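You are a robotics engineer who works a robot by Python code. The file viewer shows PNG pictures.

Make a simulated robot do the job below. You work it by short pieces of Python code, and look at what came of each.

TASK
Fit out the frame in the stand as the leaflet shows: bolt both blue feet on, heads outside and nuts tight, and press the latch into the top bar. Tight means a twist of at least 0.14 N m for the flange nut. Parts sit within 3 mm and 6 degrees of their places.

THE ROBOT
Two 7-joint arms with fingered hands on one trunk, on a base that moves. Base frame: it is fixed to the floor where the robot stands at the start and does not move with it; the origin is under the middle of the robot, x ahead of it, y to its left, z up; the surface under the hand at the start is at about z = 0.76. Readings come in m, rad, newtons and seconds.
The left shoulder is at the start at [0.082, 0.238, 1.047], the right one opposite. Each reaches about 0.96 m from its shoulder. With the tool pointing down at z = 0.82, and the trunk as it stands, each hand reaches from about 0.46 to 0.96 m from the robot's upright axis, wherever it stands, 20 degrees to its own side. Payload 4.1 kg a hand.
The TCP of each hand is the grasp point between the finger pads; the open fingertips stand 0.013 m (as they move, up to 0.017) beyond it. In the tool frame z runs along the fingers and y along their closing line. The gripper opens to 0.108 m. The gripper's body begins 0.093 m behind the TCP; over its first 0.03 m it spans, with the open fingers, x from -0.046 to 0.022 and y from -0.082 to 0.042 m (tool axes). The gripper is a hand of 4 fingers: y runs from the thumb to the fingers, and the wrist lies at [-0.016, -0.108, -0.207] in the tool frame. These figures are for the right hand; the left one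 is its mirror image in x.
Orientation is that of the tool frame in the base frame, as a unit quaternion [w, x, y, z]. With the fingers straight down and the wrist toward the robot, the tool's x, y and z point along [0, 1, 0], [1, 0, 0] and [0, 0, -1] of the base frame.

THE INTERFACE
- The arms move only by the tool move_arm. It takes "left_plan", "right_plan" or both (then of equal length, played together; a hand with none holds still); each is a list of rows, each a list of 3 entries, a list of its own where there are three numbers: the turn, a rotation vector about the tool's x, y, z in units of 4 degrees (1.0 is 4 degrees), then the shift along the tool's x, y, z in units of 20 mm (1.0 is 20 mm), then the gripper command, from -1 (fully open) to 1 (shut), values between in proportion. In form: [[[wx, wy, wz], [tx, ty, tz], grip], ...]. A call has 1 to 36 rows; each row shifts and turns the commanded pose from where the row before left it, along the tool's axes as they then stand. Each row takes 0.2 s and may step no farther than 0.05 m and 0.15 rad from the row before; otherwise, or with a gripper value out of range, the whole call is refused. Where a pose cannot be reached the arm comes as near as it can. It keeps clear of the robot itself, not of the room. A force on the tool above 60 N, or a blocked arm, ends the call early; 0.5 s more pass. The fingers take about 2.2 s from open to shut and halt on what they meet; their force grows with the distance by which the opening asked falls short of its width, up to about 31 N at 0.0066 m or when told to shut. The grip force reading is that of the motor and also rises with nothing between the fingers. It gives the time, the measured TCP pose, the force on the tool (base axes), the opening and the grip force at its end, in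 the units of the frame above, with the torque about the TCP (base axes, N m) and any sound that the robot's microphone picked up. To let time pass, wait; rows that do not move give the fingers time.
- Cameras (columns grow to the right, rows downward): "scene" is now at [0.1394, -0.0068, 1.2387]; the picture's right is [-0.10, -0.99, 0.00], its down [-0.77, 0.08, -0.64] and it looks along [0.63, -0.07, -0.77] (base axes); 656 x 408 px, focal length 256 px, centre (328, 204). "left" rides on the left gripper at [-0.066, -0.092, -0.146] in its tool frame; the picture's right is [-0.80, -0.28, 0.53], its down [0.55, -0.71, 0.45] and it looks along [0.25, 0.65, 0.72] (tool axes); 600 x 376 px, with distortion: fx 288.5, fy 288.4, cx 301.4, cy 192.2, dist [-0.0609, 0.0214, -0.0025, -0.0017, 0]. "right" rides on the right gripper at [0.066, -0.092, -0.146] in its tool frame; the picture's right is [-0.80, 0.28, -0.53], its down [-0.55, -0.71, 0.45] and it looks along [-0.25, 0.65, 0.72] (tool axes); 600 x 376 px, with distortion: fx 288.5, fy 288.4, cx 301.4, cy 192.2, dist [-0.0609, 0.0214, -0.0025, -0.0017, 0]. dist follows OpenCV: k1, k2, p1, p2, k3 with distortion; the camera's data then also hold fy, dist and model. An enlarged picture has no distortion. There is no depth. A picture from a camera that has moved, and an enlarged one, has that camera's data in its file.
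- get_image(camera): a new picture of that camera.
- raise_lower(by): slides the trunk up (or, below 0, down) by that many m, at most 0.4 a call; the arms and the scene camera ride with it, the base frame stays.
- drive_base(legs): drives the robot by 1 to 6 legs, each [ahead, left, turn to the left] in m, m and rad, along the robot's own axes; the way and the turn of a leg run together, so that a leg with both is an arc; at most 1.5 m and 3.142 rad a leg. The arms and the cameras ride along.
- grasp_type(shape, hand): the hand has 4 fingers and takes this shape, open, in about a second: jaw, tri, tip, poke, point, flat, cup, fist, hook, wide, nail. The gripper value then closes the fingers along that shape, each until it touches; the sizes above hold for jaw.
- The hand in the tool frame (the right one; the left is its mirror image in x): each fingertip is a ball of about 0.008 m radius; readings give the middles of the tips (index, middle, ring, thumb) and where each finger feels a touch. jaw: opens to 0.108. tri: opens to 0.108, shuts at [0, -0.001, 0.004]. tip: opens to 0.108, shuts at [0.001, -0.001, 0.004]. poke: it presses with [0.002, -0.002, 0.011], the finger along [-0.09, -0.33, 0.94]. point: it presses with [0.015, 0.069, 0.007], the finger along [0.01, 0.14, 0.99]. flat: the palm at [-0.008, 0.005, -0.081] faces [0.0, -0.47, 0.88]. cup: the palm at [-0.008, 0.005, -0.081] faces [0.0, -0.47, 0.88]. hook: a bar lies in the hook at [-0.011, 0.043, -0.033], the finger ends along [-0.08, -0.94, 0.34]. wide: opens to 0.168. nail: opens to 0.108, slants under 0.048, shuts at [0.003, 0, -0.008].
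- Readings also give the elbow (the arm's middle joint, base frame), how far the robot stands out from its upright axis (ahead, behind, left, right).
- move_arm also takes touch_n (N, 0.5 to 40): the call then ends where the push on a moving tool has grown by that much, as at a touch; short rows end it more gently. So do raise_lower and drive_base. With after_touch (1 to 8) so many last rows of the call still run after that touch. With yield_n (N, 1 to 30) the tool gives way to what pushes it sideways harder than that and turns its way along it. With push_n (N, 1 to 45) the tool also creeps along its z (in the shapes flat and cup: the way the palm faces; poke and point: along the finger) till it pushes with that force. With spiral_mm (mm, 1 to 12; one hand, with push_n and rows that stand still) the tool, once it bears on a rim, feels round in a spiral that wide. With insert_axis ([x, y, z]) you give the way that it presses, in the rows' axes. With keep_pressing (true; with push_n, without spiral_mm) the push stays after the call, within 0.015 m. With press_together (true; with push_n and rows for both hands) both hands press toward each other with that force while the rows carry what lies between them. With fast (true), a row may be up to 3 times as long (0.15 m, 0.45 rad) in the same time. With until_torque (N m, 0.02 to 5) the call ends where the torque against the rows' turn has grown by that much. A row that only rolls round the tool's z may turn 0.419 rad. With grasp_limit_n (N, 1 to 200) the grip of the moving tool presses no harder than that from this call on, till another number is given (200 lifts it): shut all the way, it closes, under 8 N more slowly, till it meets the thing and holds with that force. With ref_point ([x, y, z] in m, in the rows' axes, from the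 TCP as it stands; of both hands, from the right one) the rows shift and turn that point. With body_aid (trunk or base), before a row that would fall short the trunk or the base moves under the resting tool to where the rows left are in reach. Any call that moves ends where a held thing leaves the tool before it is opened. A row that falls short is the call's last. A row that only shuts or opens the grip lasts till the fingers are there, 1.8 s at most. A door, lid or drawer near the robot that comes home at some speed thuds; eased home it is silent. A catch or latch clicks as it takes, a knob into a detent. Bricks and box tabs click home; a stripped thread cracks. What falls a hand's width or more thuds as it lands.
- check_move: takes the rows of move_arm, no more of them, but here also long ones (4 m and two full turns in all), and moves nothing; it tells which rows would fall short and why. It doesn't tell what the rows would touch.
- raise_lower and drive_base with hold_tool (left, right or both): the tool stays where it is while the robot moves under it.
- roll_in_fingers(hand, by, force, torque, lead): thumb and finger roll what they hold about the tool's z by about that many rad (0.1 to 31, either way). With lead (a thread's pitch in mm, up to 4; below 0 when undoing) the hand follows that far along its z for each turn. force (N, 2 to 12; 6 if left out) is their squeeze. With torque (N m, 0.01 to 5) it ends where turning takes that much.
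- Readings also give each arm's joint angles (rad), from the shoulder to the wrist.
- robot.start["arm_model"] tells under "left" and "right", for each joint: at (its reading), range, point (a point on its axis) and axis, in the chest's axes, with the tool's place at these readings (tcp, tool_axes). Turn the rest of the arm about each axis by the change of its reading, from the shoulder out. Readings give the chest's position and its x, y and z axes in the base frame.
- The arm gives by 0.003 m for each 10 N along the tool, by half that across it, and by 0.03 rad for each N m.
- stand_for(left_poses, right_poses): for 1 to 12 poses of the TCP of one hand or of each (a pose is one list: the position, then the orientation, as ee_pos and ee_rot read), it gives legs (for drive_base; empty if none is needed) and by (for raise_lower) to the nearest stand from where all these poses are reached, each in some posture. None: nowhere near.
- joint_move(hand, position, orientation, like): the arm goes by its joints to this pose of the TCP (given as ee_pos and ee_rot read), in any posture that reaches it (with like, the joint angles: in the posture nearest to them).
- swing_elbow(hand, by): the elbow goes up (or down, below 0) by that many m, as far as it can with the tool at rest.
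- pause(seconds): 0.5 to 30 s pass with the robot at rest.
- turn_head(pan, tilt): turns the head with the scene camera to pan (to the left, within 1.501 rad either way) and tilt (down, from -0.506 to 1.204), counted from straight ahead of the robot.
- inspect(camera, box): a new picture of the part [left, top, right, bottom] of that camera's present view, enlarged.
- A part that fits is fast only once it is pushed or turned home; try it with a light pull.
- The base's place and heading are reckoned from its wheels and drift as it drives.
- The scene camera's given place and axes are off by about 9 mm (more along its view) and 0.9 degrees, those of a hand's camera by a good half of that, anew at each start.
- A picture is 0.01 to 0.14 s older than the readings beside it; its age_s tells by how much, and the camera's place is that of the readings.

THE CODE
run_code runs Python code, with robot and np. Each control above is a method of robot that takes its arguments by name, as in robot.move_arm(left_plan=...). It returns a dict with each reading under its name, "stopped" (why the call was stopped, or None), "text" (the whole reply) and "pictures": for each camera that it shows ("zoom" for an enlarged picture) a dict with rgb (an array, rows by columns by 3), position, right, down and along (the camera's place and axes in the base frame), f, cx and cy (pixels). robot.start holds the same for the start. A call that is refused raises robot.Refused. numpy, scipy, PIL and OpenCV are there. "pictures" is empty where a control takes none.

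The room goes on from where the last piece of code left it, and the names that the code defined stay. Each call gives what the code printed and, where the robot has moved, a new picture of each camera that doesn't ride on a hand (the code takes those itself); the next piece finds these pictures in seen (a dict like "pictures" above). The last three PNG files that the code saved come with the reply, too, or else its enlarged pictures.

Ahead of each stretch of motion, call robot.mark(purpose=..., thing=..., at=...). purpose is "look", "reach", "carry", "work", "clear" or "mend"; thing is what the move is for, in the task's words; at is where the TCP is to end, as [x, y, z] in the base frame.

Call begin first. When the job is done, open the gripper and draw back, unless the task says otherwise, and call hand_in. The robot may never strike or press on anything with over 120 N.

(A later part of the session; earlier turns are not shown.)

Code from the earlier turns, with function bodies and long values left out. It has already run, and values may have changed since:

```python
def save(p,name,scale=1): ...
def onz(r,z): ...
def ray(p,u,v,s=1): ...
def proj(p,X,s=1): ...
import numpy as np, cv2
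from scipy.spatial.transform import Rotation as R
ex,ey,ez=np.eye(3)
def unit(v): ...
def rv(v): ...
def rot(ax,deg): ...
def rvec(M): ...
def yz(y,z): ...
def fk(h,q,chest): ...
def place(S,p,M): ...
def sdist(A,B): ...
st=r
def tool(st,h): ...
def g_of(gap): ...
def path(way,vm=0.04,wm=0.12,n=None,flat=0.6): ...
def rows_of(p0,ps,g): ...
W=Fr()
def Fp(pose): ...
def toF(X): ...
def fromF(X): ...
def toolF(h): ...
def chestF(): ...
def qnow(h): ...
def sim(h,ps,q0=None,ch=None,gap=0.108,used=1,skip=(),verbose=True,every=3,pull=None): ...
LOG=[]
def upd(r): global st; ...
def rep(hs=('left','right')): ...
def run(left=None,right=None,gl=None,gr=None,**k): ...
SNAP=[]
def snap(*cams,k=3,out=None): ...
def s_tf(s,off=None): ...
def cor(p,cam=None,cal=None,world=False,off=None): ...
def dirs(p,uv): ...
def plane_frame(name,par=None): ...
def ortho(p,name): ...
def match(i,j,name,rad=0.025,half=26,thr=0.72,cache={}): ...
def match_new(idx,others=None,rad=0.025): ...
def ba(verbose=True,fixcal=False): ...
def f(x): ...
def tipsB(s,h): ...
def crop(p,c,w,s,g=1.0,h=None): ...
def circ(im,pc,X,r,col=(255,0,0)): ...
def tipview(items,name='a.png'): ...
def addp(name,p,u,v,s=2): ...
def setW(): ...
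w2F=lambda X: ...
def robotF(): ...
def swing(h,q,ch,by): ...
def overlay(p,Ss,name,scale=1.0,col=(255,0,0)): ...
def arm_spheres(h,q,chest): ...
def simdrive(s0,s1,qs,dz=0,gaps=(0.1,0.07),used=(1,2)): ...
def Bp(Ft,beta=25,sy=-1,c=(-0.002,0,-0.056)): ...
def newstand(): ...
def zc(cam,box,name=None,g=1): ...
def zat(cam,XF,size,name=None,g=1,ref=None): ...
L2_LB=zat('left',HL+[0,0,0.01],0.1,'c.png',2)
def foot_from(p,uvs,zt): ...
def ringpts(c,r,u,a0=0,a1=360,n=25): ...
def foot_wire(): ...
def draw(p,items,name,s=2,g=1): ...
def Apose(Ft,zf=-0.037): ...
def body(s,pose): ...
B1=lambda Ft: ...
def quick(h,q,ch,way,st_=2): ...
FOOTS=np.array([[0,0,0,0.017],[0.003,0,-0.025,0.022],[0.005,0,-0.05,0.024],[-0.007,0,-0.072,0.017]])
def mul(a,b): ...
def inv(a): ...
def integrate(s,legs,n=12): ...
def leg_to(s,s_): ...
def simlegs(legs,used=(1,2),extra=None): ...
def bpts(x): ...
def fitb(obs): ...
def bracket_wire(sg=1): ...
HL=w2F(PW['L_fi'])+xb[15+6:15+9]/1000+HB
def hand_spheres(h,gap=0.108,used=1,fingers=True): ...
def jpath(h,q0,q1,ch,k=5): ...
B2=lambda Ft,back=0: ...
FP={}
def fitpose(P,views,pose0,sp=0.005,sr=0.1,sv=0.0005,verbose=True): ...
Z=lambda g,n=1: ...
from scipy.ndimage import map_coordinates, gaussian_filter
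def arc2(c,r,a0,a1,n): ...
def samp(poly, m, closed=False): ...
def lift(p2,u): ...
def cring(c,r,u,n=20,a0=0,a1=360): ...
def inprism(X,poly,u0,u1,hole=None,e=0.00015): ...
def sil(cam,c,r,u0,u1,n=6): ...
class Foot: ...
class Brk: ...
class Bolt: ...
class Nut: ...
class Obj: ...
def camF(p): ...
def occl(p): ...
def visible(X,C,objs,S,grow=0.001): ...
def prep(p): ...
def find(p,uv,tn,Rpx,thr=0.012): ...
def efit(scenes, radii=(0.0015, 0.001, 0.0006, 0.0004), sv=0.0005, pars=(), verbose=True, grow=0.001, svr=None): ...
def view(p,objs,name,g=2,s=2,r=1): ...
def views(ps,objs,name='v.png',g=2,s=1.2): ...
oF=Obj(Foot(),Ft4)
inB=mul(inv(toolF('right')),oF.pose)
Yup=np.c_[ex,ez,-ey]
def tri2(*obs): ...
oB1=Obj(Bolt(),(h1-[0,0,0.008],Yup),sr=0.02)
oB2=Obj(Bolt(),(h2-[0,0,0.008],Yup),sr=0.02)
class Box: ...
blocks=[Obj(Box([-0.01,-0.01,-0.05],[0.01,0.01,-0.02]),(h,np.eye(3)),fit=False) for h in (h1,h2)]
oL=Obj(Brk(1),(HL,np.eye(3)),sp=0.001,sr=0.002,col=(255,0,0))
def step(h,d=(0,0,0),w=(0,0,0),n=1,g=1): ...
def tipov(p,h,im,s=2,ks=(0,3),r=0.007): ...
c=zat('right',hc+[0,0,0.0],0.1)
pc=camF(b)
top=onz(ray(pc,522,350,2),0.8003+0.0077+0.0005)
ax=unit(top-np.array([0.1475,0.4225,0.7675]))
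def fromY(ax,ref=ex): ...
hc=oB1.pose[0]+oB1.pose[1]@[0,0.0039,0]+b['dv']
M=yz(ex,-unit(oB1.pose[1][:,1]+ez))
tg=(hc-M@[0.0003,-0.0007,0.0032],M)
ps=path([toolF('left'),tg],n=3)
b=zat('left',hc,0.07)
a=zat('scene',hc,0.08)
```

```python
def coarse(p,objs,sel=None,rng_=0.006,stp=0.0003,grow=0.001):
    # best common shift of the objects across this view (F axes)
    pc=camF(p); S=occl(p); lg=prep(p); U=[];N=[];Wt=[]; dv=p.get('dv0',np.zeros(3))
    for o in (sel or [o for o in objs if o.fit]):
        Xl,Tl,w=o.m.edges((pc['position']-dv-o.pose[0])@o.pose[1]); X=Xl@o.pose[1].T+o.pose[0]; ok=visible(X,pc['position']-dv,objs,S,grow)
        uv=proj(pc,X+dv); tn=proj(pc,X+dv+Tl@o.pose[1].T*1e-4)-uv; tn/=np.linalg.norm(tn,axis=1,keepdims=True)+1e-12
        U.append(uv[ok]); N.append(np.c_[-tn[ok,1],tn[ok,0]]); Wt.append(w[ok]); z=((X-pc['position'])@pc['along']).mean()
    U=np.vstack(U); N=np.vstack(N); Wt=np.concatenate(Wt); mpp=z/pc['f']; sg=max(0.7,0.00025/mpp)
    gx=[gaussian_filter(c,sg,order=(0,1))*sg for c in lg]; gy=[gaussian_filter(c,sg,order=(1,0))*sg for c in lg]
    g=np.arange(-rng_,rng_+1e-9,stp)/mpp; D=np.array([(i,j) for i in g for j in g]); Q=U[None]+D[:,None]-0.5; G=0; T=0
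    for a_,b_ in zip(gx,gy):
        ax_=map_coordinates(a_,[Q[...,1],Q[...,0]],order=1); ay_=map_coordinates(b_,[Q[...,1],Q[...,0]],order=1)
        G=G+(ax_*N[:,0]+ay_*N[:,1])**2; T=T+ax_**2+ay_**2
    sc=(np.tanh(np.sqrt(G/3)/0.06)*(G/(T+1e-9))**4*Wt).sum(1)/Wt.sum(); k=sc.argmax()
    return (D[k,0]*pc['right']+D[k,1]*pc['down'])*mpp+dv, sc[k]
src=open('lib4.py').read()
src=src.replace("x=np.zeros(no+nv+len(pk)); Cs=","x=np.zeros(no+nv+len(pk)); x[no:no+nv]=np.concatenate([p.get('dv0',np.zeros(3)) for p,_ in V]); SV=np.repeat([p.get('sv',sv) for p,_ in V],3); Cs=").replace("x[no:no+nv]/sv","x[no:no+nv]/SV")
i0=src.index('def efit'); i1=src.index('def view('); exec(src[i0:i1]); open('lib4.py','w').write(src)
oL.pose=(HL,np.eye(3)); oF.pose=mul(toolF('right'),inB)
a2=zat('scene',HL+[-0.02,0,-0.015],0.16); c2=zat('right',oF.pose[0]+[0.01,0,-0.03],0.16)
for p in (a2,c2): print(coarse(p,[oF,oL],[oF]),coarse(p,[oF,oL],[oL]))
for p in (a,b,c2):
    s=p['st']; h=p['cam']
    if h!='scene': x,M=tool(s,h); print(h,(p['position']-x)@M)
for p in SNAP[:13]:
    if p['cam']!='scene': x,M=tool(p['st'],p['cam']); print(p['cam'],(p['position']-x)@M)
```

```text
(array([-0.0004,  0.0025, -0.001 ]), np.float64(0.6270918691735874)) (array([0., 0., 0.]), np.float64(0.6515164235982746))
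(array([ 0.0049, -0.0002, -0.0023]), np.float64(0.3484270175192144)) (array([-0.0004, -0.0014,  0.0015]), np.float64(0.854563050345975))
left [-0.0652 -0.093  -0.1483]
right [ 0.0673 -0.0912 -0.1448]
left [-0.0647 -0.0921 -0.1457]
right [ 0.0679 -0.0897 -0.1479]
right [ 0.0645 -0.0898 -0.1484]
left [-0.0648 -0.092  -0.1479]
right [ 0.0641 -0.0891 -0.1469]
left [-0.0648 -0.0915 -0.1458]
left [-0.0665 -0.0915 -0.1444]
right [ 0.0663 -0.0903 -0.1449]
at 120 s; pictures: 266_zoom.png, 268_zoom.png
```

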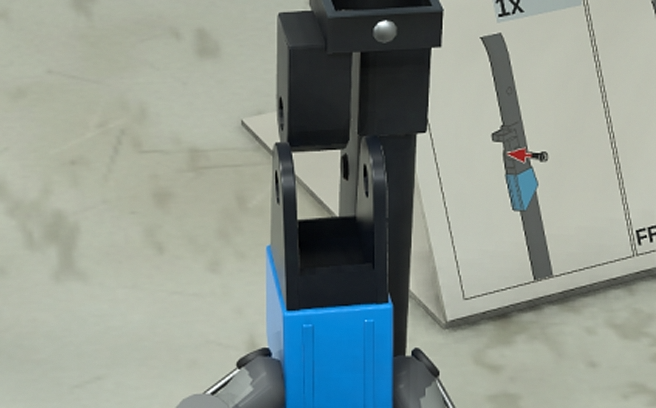

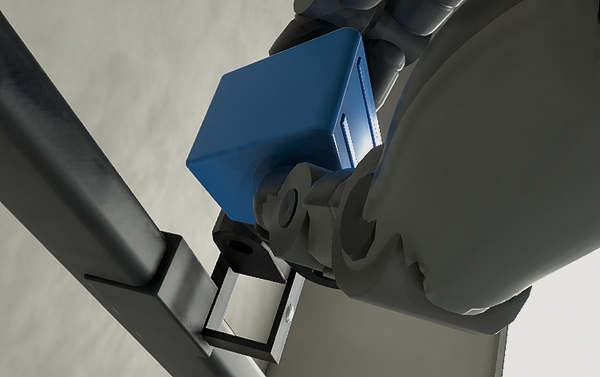

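```python
def camR(p): U,_,Vt=np.linalg.svd(np.c_[p['right'],p['down'],p['along']]); return U@Vt
samples=[p for p in SNAP if p['cam']!='scene']+[L2_LB,b,c2]
Ms=[];Ts=[]
for p in samples:
    x,M=tool(p['st'],p['cam']); t=(p['position']-x)@M; Rm=M.T@camR(p)
    if p['cam']=='left': t=t*[-1,1,1]; Rm=np.diag([-1,1,1])@Rm@np.diag([-1,1,1])
    Ms.append(Rm); Ts.append(t)
Rmean=R.from_matrix(np.array(Ms)).mean().as_matrix(); print(np.mean(Ts,0),np.std(Ts,0),Rmean.T, np.std([rvec(m@Rmean.T) for m in Ms],0))
tm=np.array([0.0658,-0.0916,-0.1462])
MOUNT={'right':(tm,Rmean),'left':(tm*[-1,1,1],np.diag([-1,1,1])@Rmean@np.diag([-1,1,1]))}
def toolC(p): # tool pose (F) from a hand camera's picture data
    return Fp(mul((np.array(p['position']),camR(p)),inv(MOUNT[p['cam']])))
def toolK(h):
    return fk(h,qnow(h),chestF())[:2]
for h,p in (('left',b),('right',c2)): print(h,toolF(h)[0],toolC(p)[0],toolK(h)[0],rvec(toolC(p)[1]@toolF(h)[1].T))
def inhand(p,pose): return mul(inv(toolC(p)),(pose[0]+p['dv'],pose[1]))
print(inhand(b,(oB1.pose[0]+oB1.pose[1]@[0,0.0039,0],oB1.pose[1])))
```

```text
[ 0.0655 -0.0911 -0.1466] [0.0012 0.0012 0.0015] [[-0.7976  0.2832 -0.5325]
 [-0.5491 -0.7062  0.4469]
 [-0.2495  0.6489  0.7188]] [0.0012 0.0013 0.0014]
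left [0.1525 0.4315 0.808 ] [0.1511 0.4322 0.8101] [0.1502 0.4313 0.8121] [-0.0007  0.      0.0018]
right [-0.0377  0.2497  0.9331] [-0.0362  0.2504  0.9331] [-0.0408  0.2489  0.9347] [-0.001  -0.0022  0.0021]
(array([-0.0073, -0.0013,  0.0049]), array([[-0.0042,  0.036 , -0.9993],
       [ 0.9992,  0.0399, -0.0027],
       [ 0.0398, -0.9986, -0.0362]]))
at 120 s; pictures: none, as the robot has not moved
```

```python
def tipov(p,h,im,s=2,ks=(0,3),r=(0.007,0.008),T=None):
    pc=camF(p); q=dict(pc); q.update(f=pc['f']*s,cx=pc['cx']*s,cy=pc['cy']*s); T=T or toolC(p)
    for k,r_ in zip(ks,r): circ(im,q,T[0]+T[1]@np.array(p['st'][h+'_fingertips'][k]),r_,(255,0,0))
    return im
def trow(d=(0,0,0),w=(0,0,0),n=1,g=1): return [[(np.degrees(np.array(w,float))/4/n).tolist(),(np.array(d,float)/0.02/n).tolist(),float(g)] for _ in range(n)]
upd(robot.move_arm(left_plan=trow([-0.0077,-0.0006,0.0013],n=2,g=g_of(0.021)))); rep(['left']); print(st['left_fingertips'])
b=zat('left',hc,0.07); a=zat('scene',hc,0.08)
efit([([a,b],[oB1,oB2]+blocks)],sv=0.001,radii=(0.0015,0.001,0.0006,0.0004),grow=-0.001)
for p,nm in ((a,'a.png'),(b,'b.png')): save(tipov(p,'left',view(p,[oB1,oB2]+blocks,None,g=1.5),T=toolC(b)),nm)
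print(toolC(b)[0],inhand(b,(oB1.pose[0]+oB1.pose[1]@[0,0.0039,0],oB1.pose[1])))
```

```text
t 121.3 stopped: None [('right_touch', [[0.0101, 0.0143, 0.0037], [-0.0092, 0.0145, 0.0039], None, [0.0004, -0.013, 0.0021]])]
left F [0.152  0.4247 0.8068] y [ 0.999 -0.001 -0.039] z [-0.039 -0.026 -0.999] gap 0.0235 gf 0.0 force(F) [ 0.1 -0.3 -0.8] tq [ 0.04 -0.02 -0.05] q [ 1.62  0.66 -1.75  1.41  1.16 -0.9   1.36] elbow [-0.2   0.67  1.11]
[[-0.0003, 0.0181, 0.0037], [0.0089, -0.0038, -0.0508], [0.0274, -0.0086, -0.0606], [0.0011, -0.0194, 0.0032]]
Bolt pos [0.1497 0.4247 0.8004] d [ 0.54 -0.07 -0.64] rot [-0.22 -0.06  0.02] +- [0.57 0.81 1.14] n [12, 33]
Bolt pos [0.1482 0.3886 0.8005] d [ 0.76  0.12 -0.95] rot [-0.07 -0.08 -0.  ] +- [0.4  0.69 1.15] n [64, 22]
views [[-0.12, -0.07, -0.15], [0.34, 0.06, -0.12]] {}
[0.1513 0.4253 0.8064] (array([-0.0002, -0.0008,  0.0023]), array([[-0.0056,  0.0398, -0.9992],
       [ 0.9992,  0.0407, -0.004 ],
       [ 0.0405, -0.9984, -0.04  ]]))
at 121 s; pictures: scene, a.png, b.png
```

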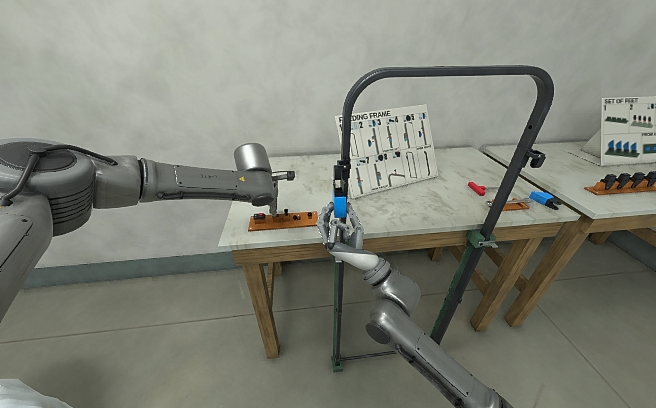

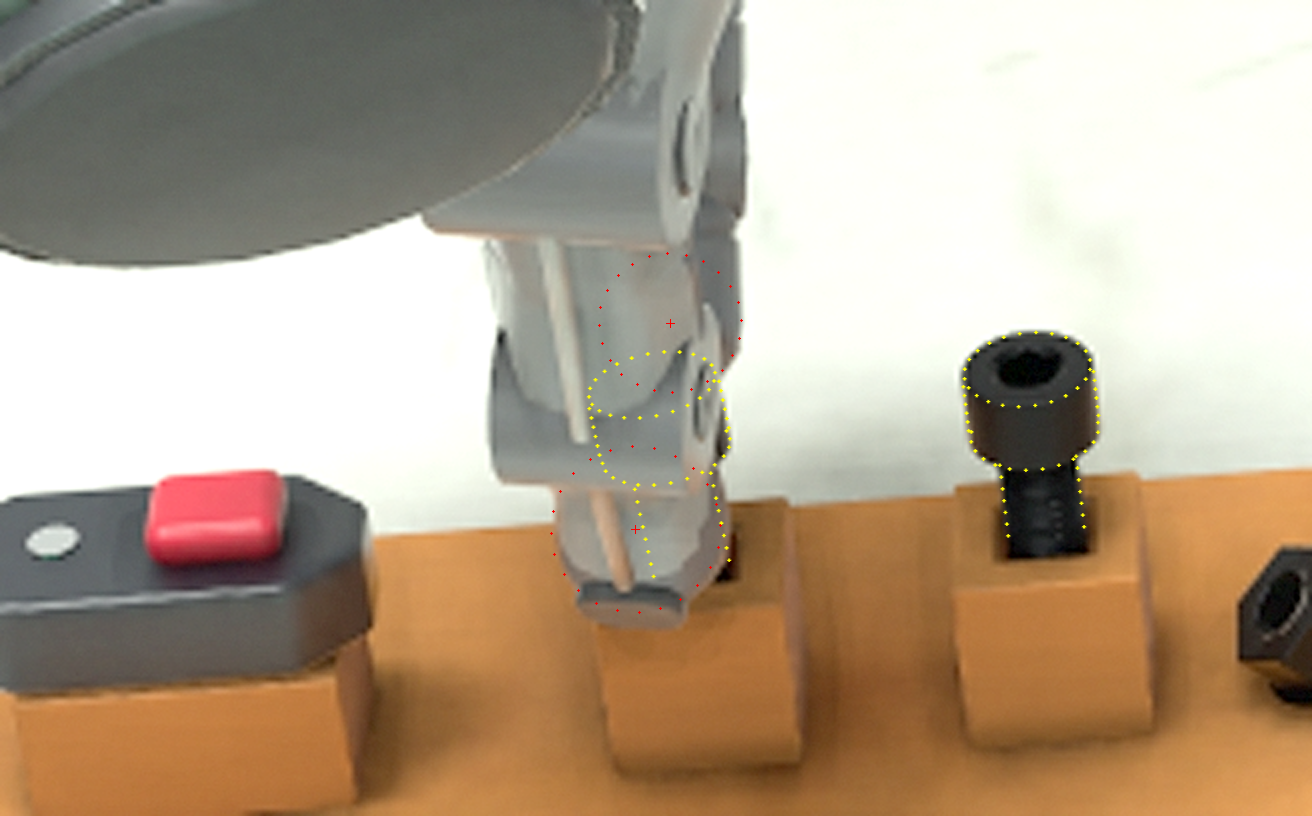

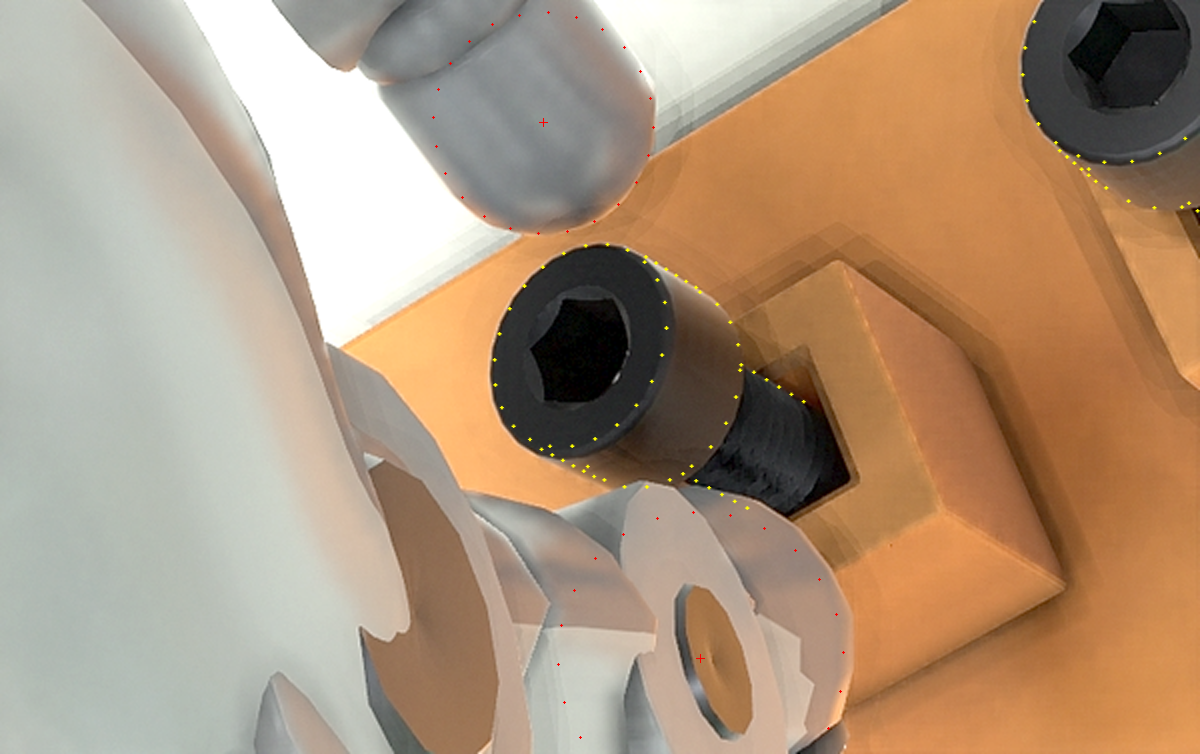

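```python
upd(robot.move_arm(left_plan=Z(1),grasp_limit_n=6)); rep(['left']); print(st['left_fingertips'])
b=zat('left',hc,0.07); a=zat('scene',hc,0.08)
for p,nm in ((a,'a.png'),(b,'b.png')): save(tipov(p,'left',view(p,[oB1,oB2]+blocks,None,g=1.5),T=toolC(b)),nm)
```

```text
t 122.8 stopped: None [('left_touch', [[-0.001, 0.0042, 0.0048], None, None, [-0.001, -0.0077, 0.0026]]), ('right_touch', [[0.0109, 0.0141, 0.0045], [-0.0084, 0.015, 0.0041], None, [0.0006, -0.0127, 0.0026]])]
left F [0.152  0.4249 0.8068] y [ 0.999 -0.001 -0.039] z [-0.039 -0.026 -0.999] gap 0.0089 gf 5.8 force(F) [-0.5  0.4  0.6] tq [-0.02 -0.03  0.02] q [ 1.62  0.66 -1.75  1.41  1.16 -0.9   1.37] elbow [-0.2   0.67  1.11]
[[-0.0008, 0.0099, 0.0035], [0.0089, -0.0044, -0.0562], [0.027, -0.0064, -0.0649], [0.0003, -0.0142, 0.0034]]
at 123 s; pictures: scene, a.png, b.png
```

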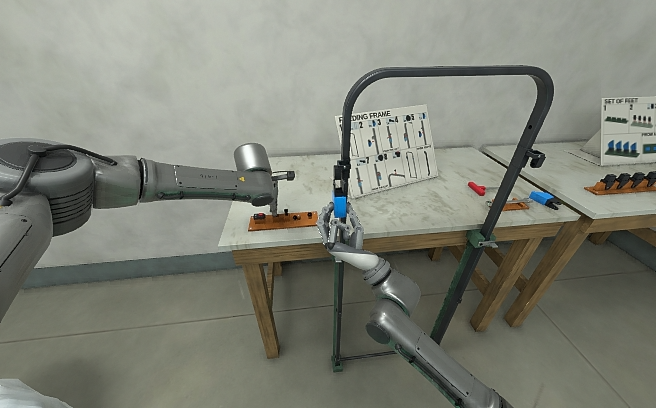

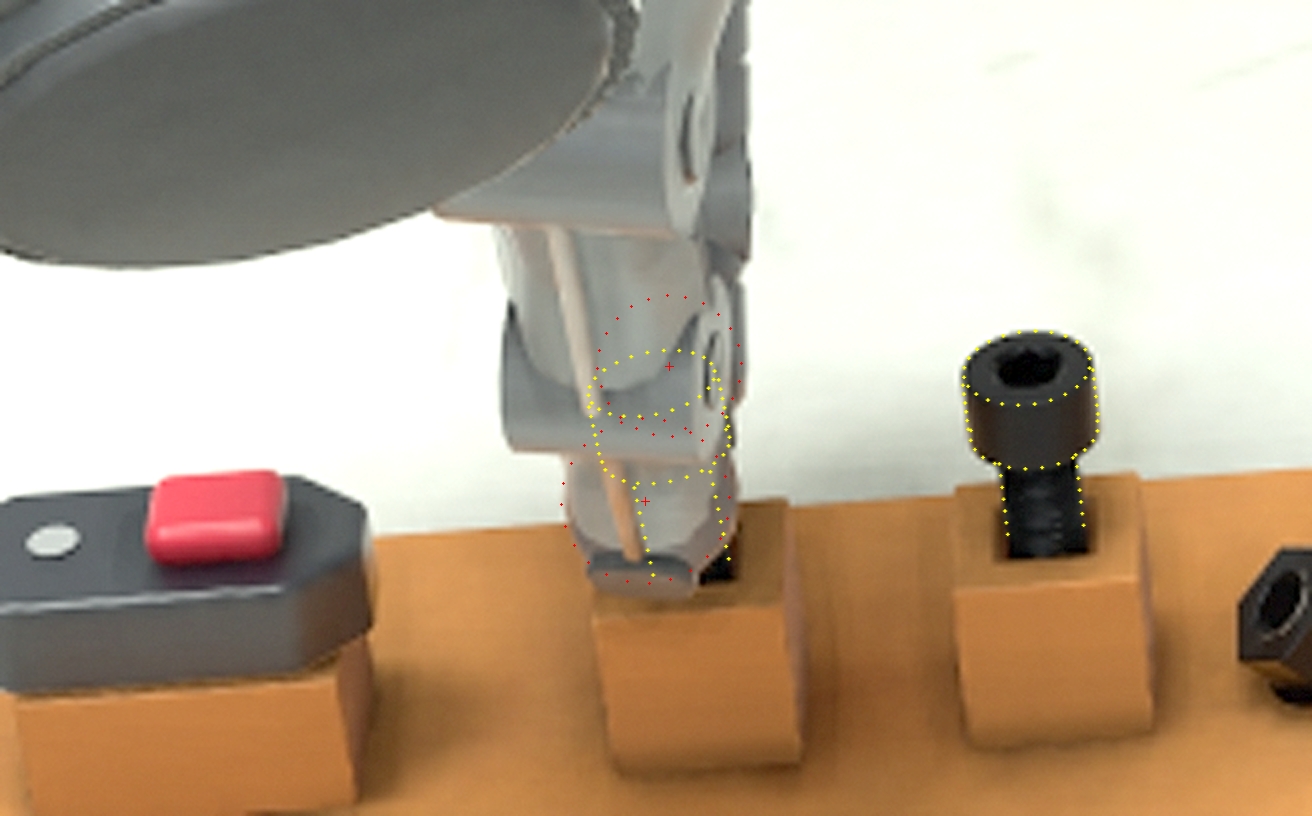

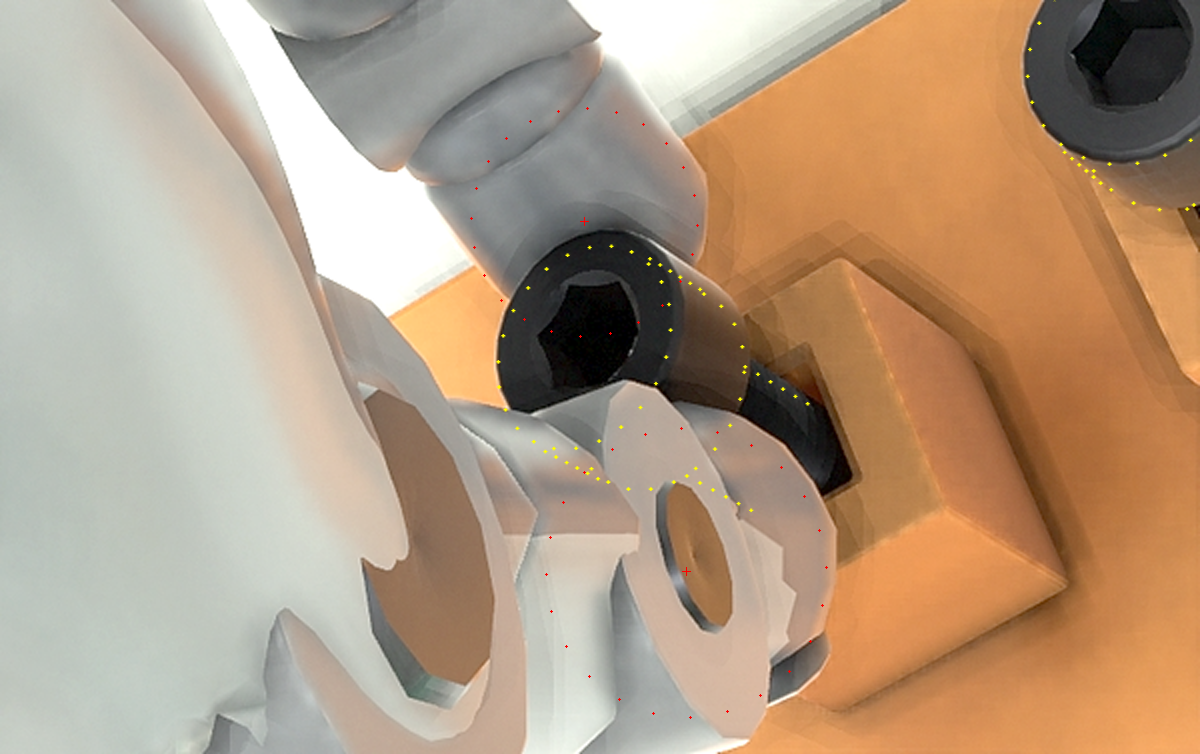

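```python
AIM={}
robot.mark(purpose='carry',thing='bolt',at=fromF(HL+[0,0.066,0]).tolist())
Tl=toolC(b); inBolt=inhand(b,oB1.pose)
upd(robot.move_arm(left_plan=step('left',[0.0015,0.0015,0.042],n=5,g=1),grasp_limit_n=7)); rep(['left']); print(st['left_fingertips'])
b=zat('left',hc+[0,0,0.03],0.08); a=zat('scene',hc+[0,0,0.025],0.1); c=zat('right',hc+[0,0,0.03],0.12)
oB1.pose=mul(toolC(b),inBolt); oB1.sr=0.1; Bolt.par['L']=33
for p in (a,b,c): p['dv0'],sc=coarse(p,[oB1],rng_=0.004,grow=-0.002); print(p['dv0'],sc)
efit([([a,b,c],[oB1])],sv=0.001,grow=-0.002,pars=[(Bolt,['L','rs'])]); views([a,b,c],[oB1],g=1.5,s=1.1)
print(inhand(b,oB1.pose))
```

```text
Traceback (most recent call last):
  File "code67", line 4, in <module>
    Tl=toolC(b); inBolt=inhand(b,oB1.pose)
                        ~~~~~~^^^^^^^^^^^^
  File "code64", line 17, in inhand
    def inhand(p,pose): return mul(inv(toolC(p)),(pose[0]+p['dv'],pose[1]))
                                                          ~^^^^^^
KeyError: 'dv'
at 123 s; pictures: none, as the robot has not moved
```

```python
def inhand(p,pose): return mul(inv(toolC(p)),(pose[0]+p.get('dv',0),pose[1]))
Tl=toolC(b); inBolt=inhand(b,oB1.pose)
upd(robot.move_arm(left_plan=step('left',[0.0015,0.0015,0.042],n=5,g=1),grasp_limit_n=7)); rep(['left']); print(st['left_fingertips'])
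b=zat('left',hc+[0,0,0.03],0.08); a=zat('scene',hc+[0,0,0.025],0.1); c=zat('right',hc+[0,0,0.03],0.12)
oB1.pose=mul(toolC(b),inBolt); oB1.sr=0.1; Bolt.par['L']=33
for p in (a,b,c): p['dv0'],sc=coarse(p,[oB1],rng_=0.004,grow=-0.002); print(p['dv0'],sc)
efit([([a,b,c],[oB1])],sv=0.001,grow=-0.002,pars=[(Bolt,['L','rs'])]); views([a,b,c],[oB1],g=1.5,s=1.1)
print(inhand(b,oB1.pose))
```

```text
t 124.3 stopped: None [('left_touch', [[-0.001, 0.0043, 0.0038], None, None, [-0.0017, -0.0081, 0.0028]]), ('right_touch', [[0.0105, 0.0132, 0.0034], [-0.0089, 0.0154, 0.0041], None, [0.0005, -0.0134, 0.0023]])]
left F [0.1532 0.427  0.8473] y [ 0.999 -0.001 -0.038] z [-0.038 -0.027 -0.999] gap 0.0074 gf 7.7 force(F) [-0.3  0.4  0.6] tq [-0.01  0.02  0.01] q [ 1.68  0.68 -1.74  1.42  1.23 -0.93  1.32] elbow [-0.2   0.68  1.13]
[[-0.0008, 0.0099, 0.0035], [0.0085, -0.0037, -0.0636], [0.0263, -0.0053, -0.0711], [0.0009, -0.0133, 0.0034]]
[ 0.0014 -0.0001  0.0021] 0.6030647543646038
[0.0019 0.0003 0.0016] 0.5848253769210344
[ 0.0027 -0.003   0.0015] 0.4219007205904385
Bolt pos [0.1538 0.4258 0.8428] d [ 3.03 -0.77  1.35] rot [ 1.23 -0.12 -0.17] +- [0.5 0.5 5.7] n [56, 58, 66]
views [[0.04, 0.28, 0.16], [-0.58, 1.01, -0.19], [1.3, -1.48, 0.37]] {'L': 33.39, 'rs': 3.64}
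(array([-0.0004,  0.0011,  0.0048]), array([[-0.0069,  0.018 , -0.9998],
       [ 0.9992,  0.0391, -0.0062],
       [ 0.0389, -0.9991, -0.0182]]))
at 124 s; pictures: scene, v.png
```

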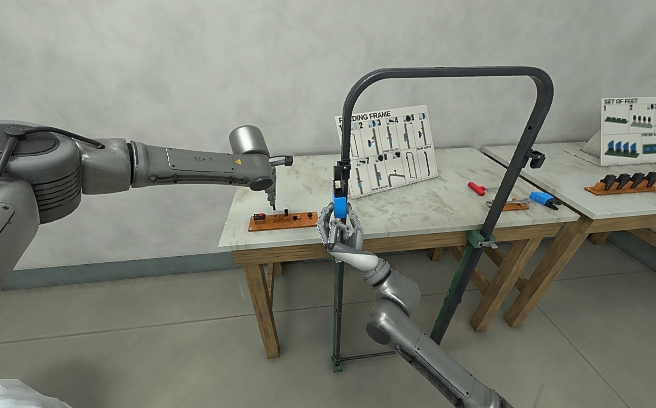

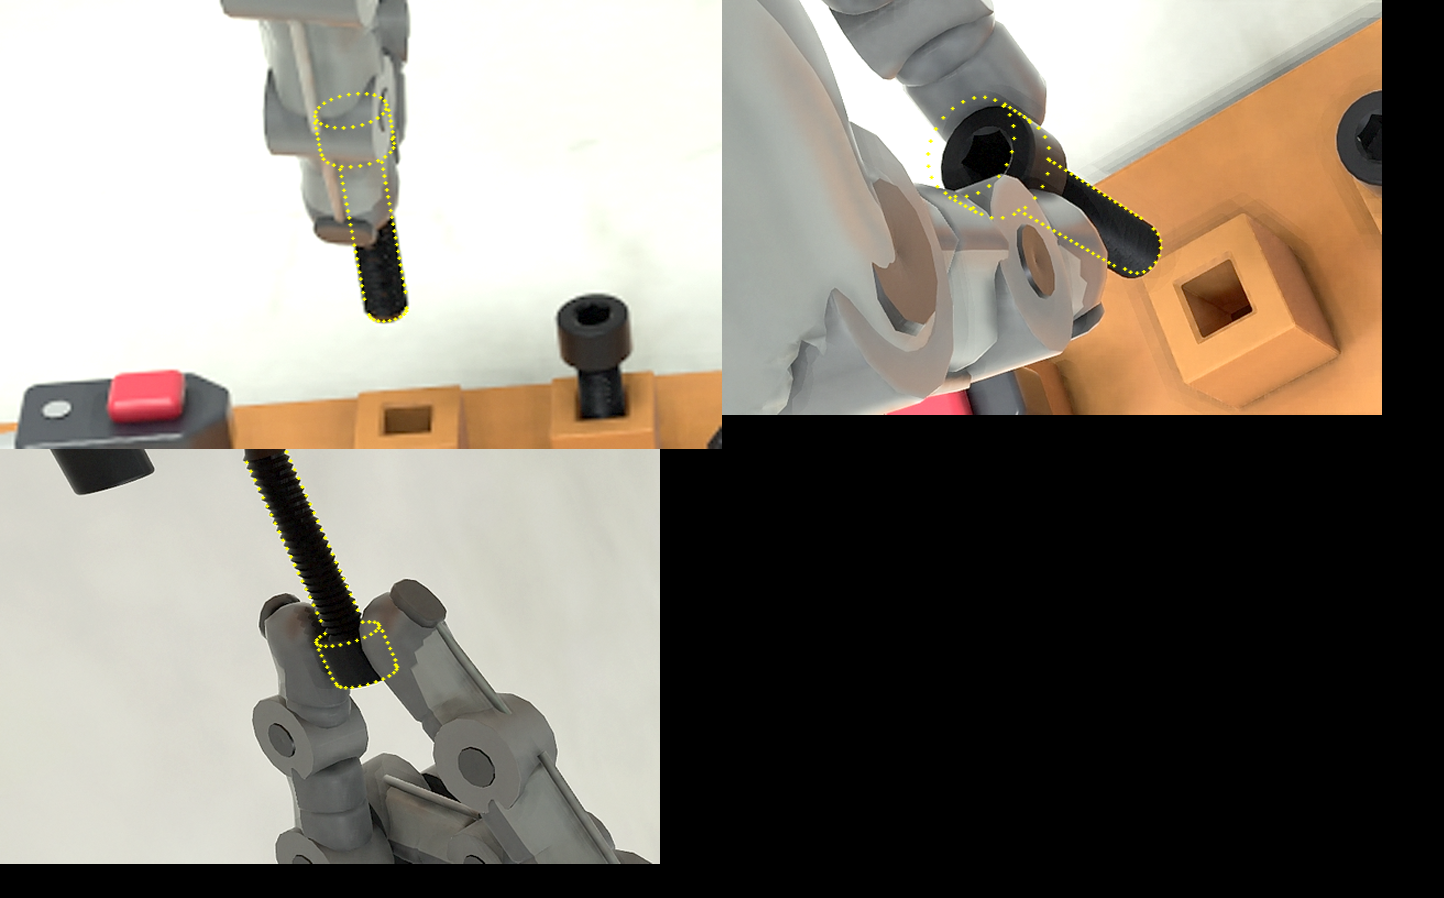

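```python
Bolt.par['L']=30.5; Bolt.par['rs']=3.8; oB1.pose=mul(toolC(b),inBolt); oB1.pose=(oB1.pose[0]+[0.001,0,0],oB1.pose[1])
for p in (a,b,c): p.pop('dv0'); p['dv0'],sc=coarse(p,[oB1],rng_=0.004,grow=-0.002); print(p['dv0'],sc)
efit([([a,b,c],[oB1])],sv=0.0012,grow=-0.002,pars=[(Bolt,['L','rs'])]); views([a,b,c],[oB1],g=1.5,s=1.1)
inBolt=inhand(b,oB1.pose); print(inBolt)
for nm,k in (('lf',('c0n','c0z')),('tip',('c0n','c1z')),('sfar',('c2n','c2z')),('sf',('c3n','c3z'))):
    for sg,s_ in ((1,'+'),(-1,'-')): FP[nm+s_]=np.array([Foot.par[k[0]],sg*12.7,Foot.par[k[1]]])/1000
FP.update({'ho+':np.array([0,0.01235,0]),'ho-':np.array([0,-0.01235,0]),'hi+':np.array([0,0.0091,0]),'hi-':np.array([0,-0.0091,0])})
a2=zat('scene',HL+[-0.02,0,-0.015],0.16); c2=zat('right',HL+[-0.025,0,-0.03],0.16)
oL.pose=(HL,np.eye(3)); oF.pose=(np.array([-0.0326,0.2532,0.9941]),oF.pose[1])
c2['dv0'],sc=coarse(c2,[oF,oL],[oL]); print(c2['dv0'],sc, coarse(c2,[oF,oL],[oF]))
view(c2,[oF,oL],'c.png')
```

```text
[-0.0001 -0.0002 -0.0002] 0.6333655679779401
[ 0.0003 -0.0001  0.0002] 0.6224438604499997
[ 0.0024 -0.0024  0.0011] 0.4891255881937272
Bolt pos [0.1525 0.425  0.842 ] d [ 0.72 -1.55  0.53] rot [ 1.87 -0.78 -0.09] +- [0.45 0.42 5.71] n [57, 60, 72]
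views [[-0.67, 0.42, -0.64], [-0.85, 0.61, -0.21], [1.77, -1.58, 1.04]] {'L': 30.31, 'rs': 3.53}
(array([-0.0016, -0.0004,  0.0057]), array([[-0.0053,  0.0069, -1.    ],
       [ 0.9996,  0.0273, -0.0051],
       [ 0.0273, -0.9996, -0.007 ]]))
[-0.0004 -0.0014  0.0015] 0.8261432052139501 (array([ 0.0045, -0.0014, -0.0009]), np.float64(0.3639642596626846))
at 124 s; pictures: v.png, c.png
```

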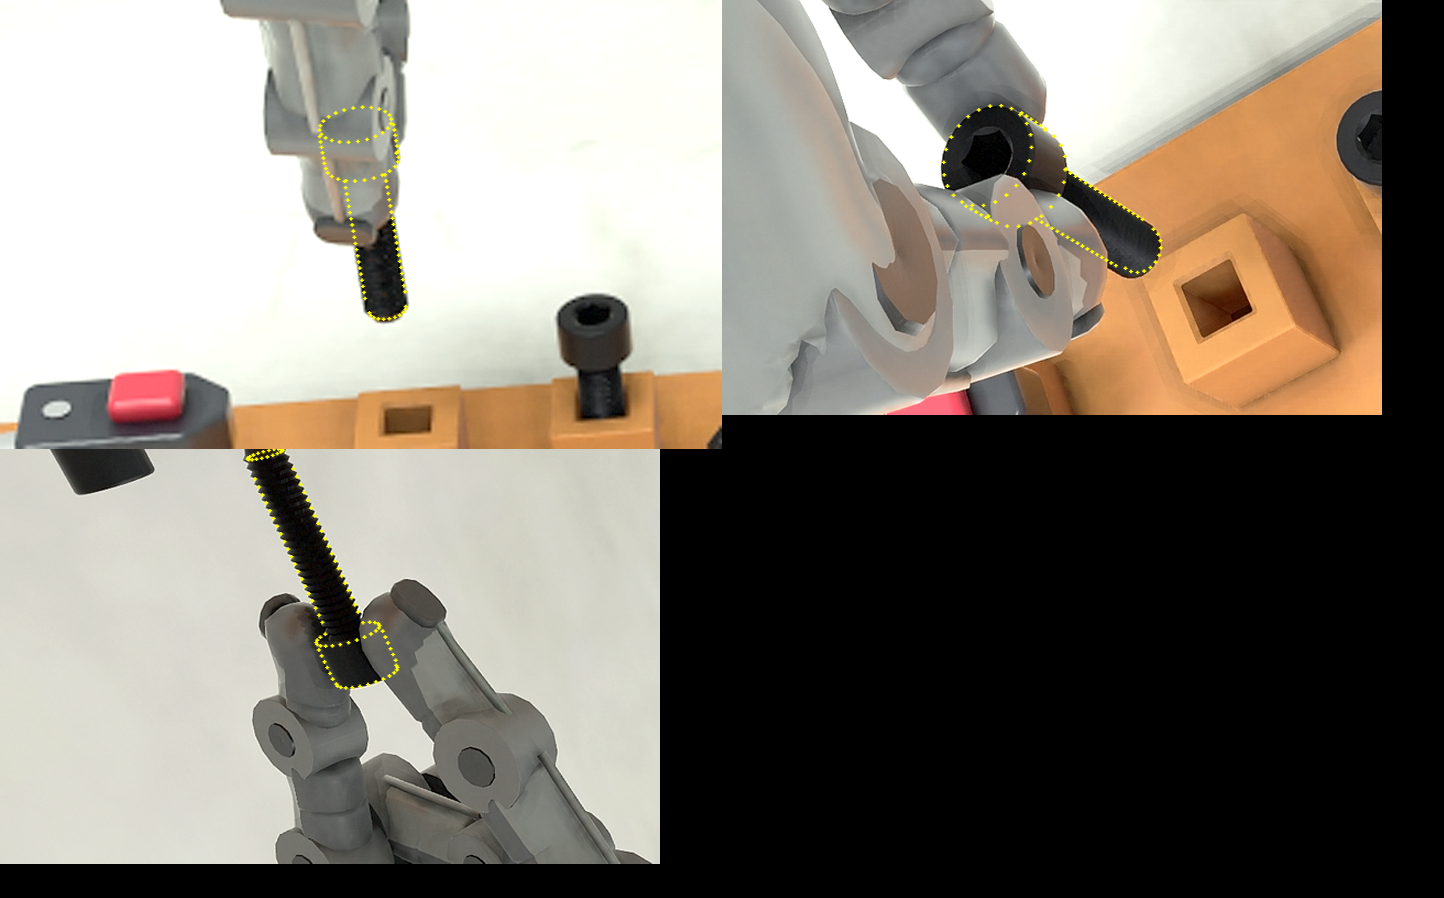

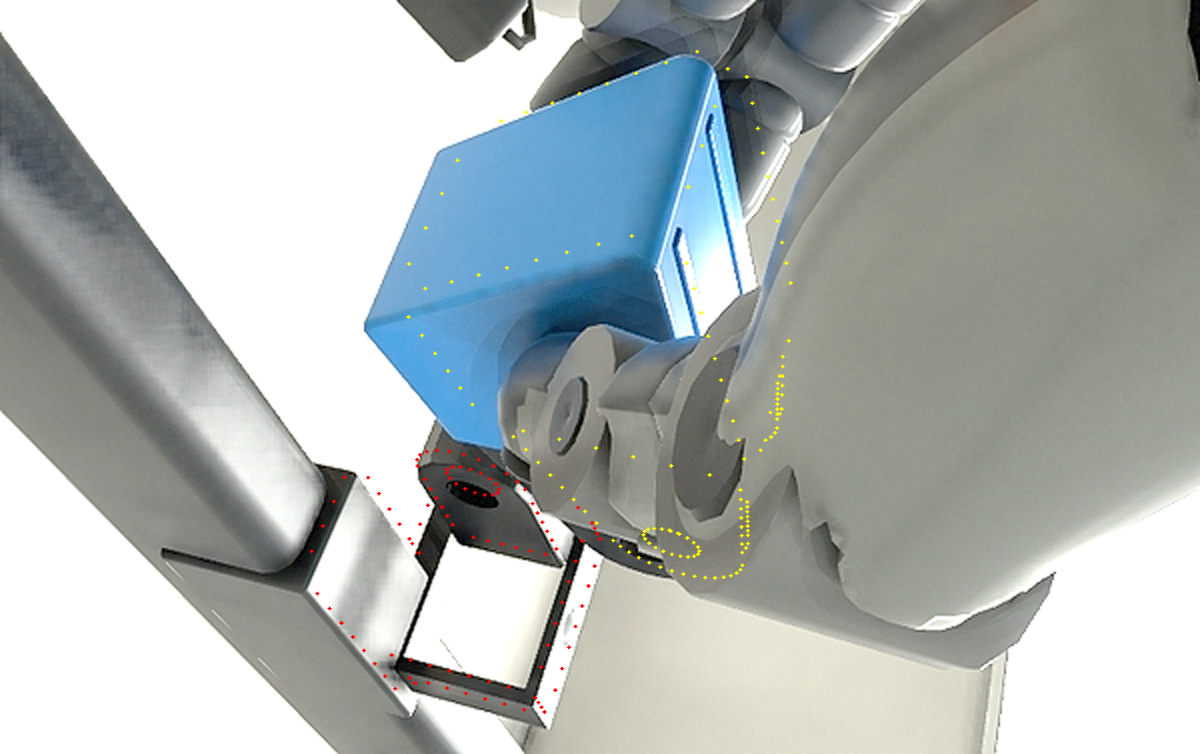

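```python
Bolt.par['L']=30.2; Bolt.par['rs']=3.65
def shifted(p): 
    q=dict(p); q['position']=np.array(p['position'])-W.R@p.get('dv0',np.zeros(3)); return q
pose=fitpose(FP,[(a2,{'ho+':(557,374),'hi-':(733,362),'lf+':(566,622),'lf-':(783,602),'sf+':(533,490)}),(shifted(c2),{'sfar+':(437,150),'tip+':(706,53),'tip-':(650,262),'sfar-':(362,329),'sf-':(449,443)})],oF.pose,sv=0.0002)
oF.pose=pose; c2['sv']=0.002
efit([([a2,c2],[oF,oL])],radii=(0.001,0.0006,0.0004)); view(a2,[oF,oL],'a.png'); view(c2,[oF,oL],'c.png')
def rel(o,o2): 
    p,M=mul(inv(o2.pose),o.pose); return (p*1000).round(2),np.degrees(rvec(M)).round(2)
print(rel(oF,oL)); inB=inhand(c2,oF.pose); print(inB)
```

```text
shift mm [ 4.78  0.39 -2.06] rot deg [-2.63  1.58 -2.19] views [ 0.   0.2 -0.  -0.  -0.2  0. ] rms 1.75
Foot pos [-0.0292  0.2529  0.9923] d [-1.34 -0.69  0.25] rot [-0.01 -0.56  0.97] +- [0.12 0.32 0.19] n [151, 66]
Brk pos [0.0005 0.252  0.9958] d [-0.39  0.16  0.05] rot [ 0.05 -0.05  0.  ] +- [0.09 0.1  0.1 ] n [93, 100]
views [[-0.11, 0.14, 0.0], [-0.36, -1.86, 0.27]] {}
(array([-29.66,   0.87,  -3.46]), array([-2.37,  0.93, -1.28]))
(array([-0.0375,  0.0008,  0.0469]), array([[ 0.7177,  0.032 , -0.6956],
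       [-0.0047,  0.9991,  0.0411],
       [ 0.6963, -0.0263,  0.7172]]))
at 124 s; pictures: a.png, c.png
```

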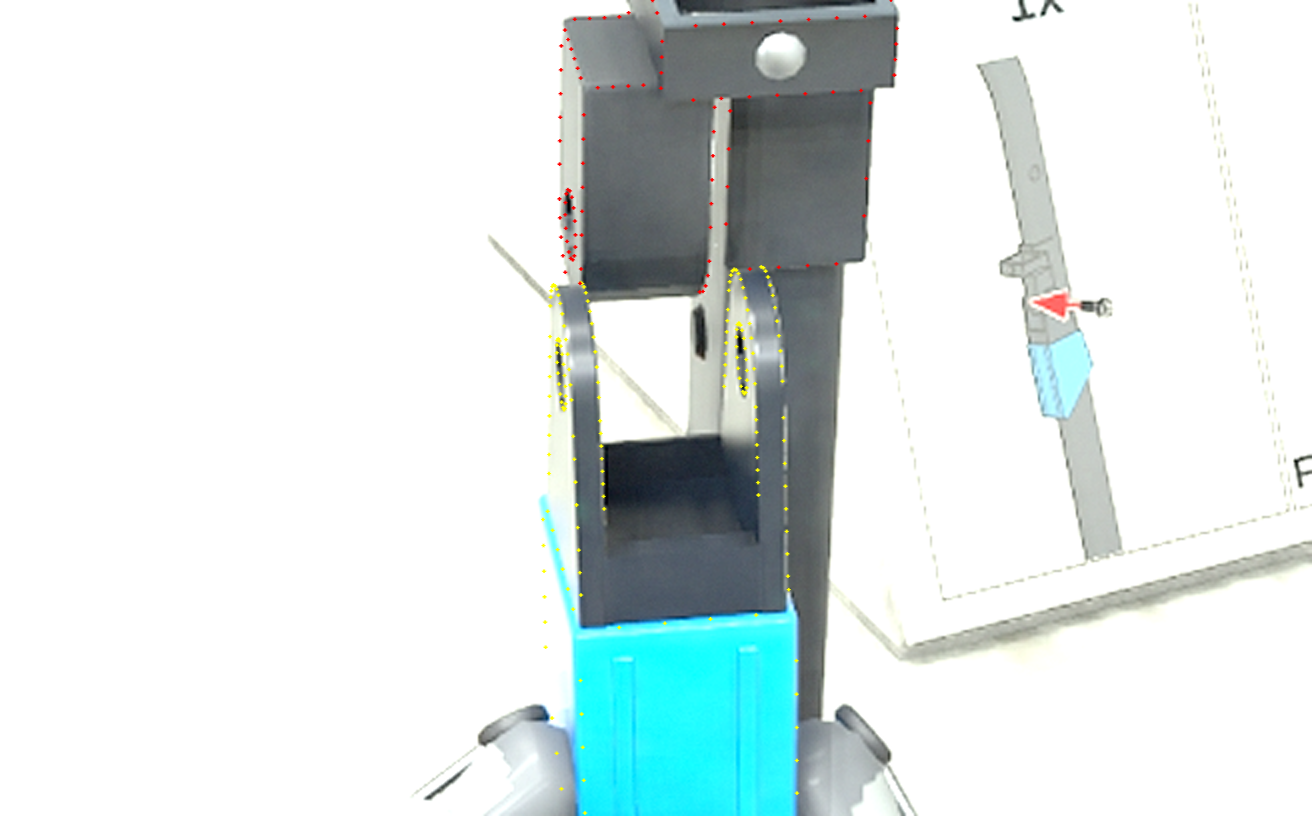

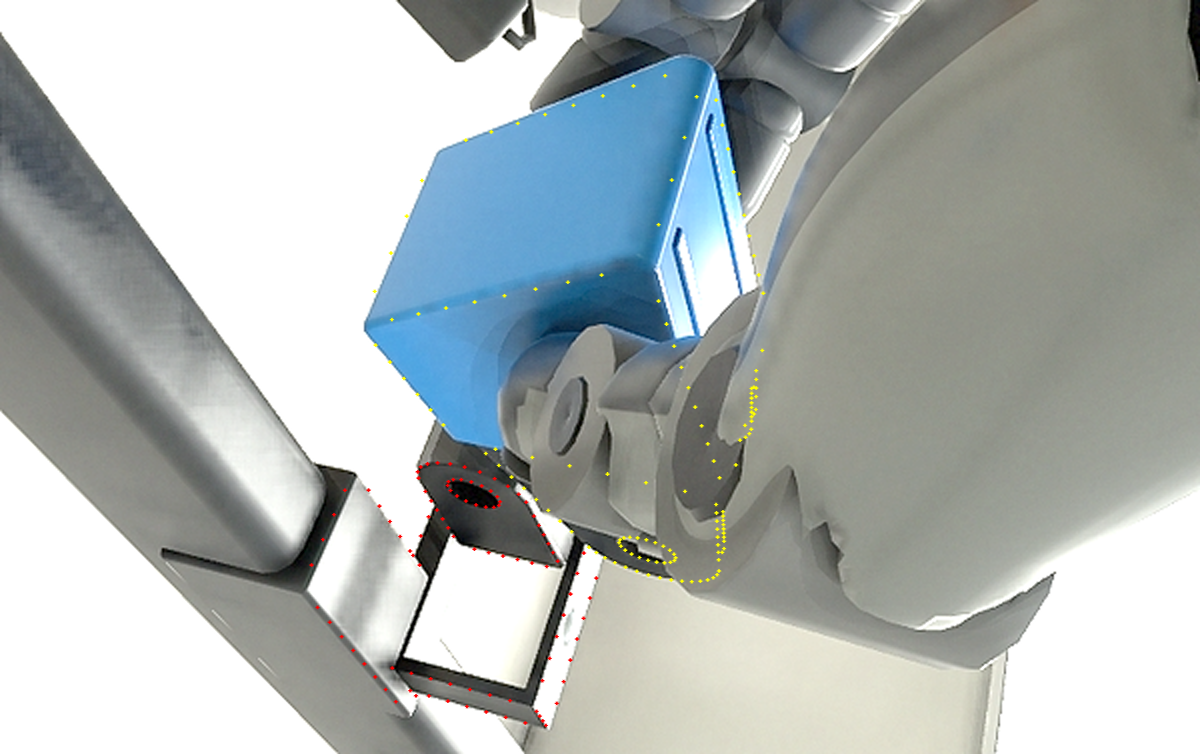

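```python
def go(left=None,right=None,gl=1,gr=1,check=False,**k):
    kw={}
    for h,a_,g in (('left',left,gl),('right',right,gr)):
        if a_ is not None: kw[h+'_plan']=rows_of(a_[0],a_[1],g)
    n=len(next(iter(kw.values()))); m=int(np.ceil(n/36)); sz=int(np.ceil(n/m))
    if check:
        t=robot.check_move(**{a_:b_[:36] for a_,b_ in kw.items()})['text']; print(t.split('\n')[0])
        if not t.startswith('every row'): print(t); return None
    for i in range(0,n,sz):
        r=upd(robot.move_arm(**{a_:b_[i:i+sz] for a_,b_ in kw.items()},**k))
        if r['stopped']: break
    return r
TL=mul(oB1.pose,inv(inBolt)); TR=mul(oF.pose,inv(inB)); HL=oL.pose[0].copy()
def tool_for_bolt(gap,inb,y=-ez,H=None,sg=1):
    H=HL if H is None else H
    M=yz(y,-sg*ey); ax=M@inb[1][:,1]; M=rv(np.cross(ax,sg*ey))@M
    return H+[0,sg*(0.01235+gap+Bolt.par['L']/1000),0]-M@inb[0],M
tgL=tool_for_bolt(0.014,inBolt); print(tgL)
mid=([0.08,0.39,0.93],TL[1]@rv(0.5*rvec(TL[1].T@tgL[1])))
near=(tgL[0]+[0.005,0.025,-0.004],TL[1]@rv(0.92*rvec(TL[1].T@tgL[1])))
psL=path([TL,mid,near,tgL],vm=0.035,wm=0.12); n=len(psL)
tgR=mul((HL+[-0.0225,0,0],np.eye(3)),inv(inB)); psR=[TR]*(n-8)+path([TR,tgR],n=8)
q=sim('left',psL,gap=0.008,every=3)
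print([round(sdist(place(hand_spheres('left',0.008,1),*l),np.vstack([place(hand_spheres('right',0.022,2),*r_),place(FOOTS,*mul(r_,inB))])),3) for l,r_ in zip(psL,psR)][-6:])
```

```text
(array([-0.001 ,  0.3143,  0.9955]), array([[-1.    ,  0.0001, -0.0069],
       [ 0.0069,  0.0273, -0.9996],
       [ 0.0001, -0.9996, -0.0273]]))
0 [0.152 0.426 0.85 ] [ 1.68  0.68 -1.73  1.4   1.25 -0.93  1.31] e0.000 m0.84 (0.121, 'brL') (0.075, 'brL') b0.29 [-0.2   0.67  1.13]
3 [0.138 0.42  0.868] [ 1.69  0.69 -1.66  1.37  1.44 -1.    1.32] e0.000 m0.90 (0.12, 'brL') (0.085, 'brL') b0.29 [-0.2   0.68  1.14]
6 [0.114 0.409 0.895] [ 1.7   0.71 -1.56  1.33  1.68 -1.1   1.42] e0.000 m0.90 (0.14, 'brL') (0.117, 'brL') b0.29 [-0.2   0.68  1.15]
9 [0.089 0.395 0.921] [ 1.69  0.75 -1.48  1.33  1.88 -1.16  1.58] e0.000 m0.84 (0.164, 'legL') (0.138, 'brL') b0.30 [-0.21  0.7   1.15]
12 [0.059 0.38  0.948] [ 1.67  0.83 -1.42  1.41  2.05 -1.16  1.8 ] e0.000 m0.81 (0.187, 'legL') (0.108, 'brL') b0.31 [-0.22  0.72  1.15]
15 [0.025 0.362 0.975] [ 1.65  0.92 -1.37  1.55  2.2  -1.05  2.06] e0.000 m0.66 (0.203, 'brL') (0.087, 'brL') b0.32 [-0.23  0.76  1.16]
18 [0.003 0.337 0.992] [ 1.62  0.97 -1.36  1.68  2.3  -0.88  2.3 ] e0.000 m0.56 (0.194, 'brL') (0.063, 'brL') b0.32 [-0.24  0.78  1.15]
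21 [-0.001  0.314  0.995] [ 1.62  0.96 -1.37  1.73  2.33 -0.77  2.42] e0.000 m0.53 (0.176, 'brL') (0.041, 'brL') b0.32 [-0.24  0.77  1.15]
left rows 22 min margin 0.53 arm (0.119, 'brL') hand (0.041, 'brL') err 0.0002
[np.float64(0.076), np.float64(0.068), np.float64(0.058), np.float64(0.046), np.float64(0.037), np.float64(0.033)]
at 124 s; pictures: none, as the robot has not moved
```

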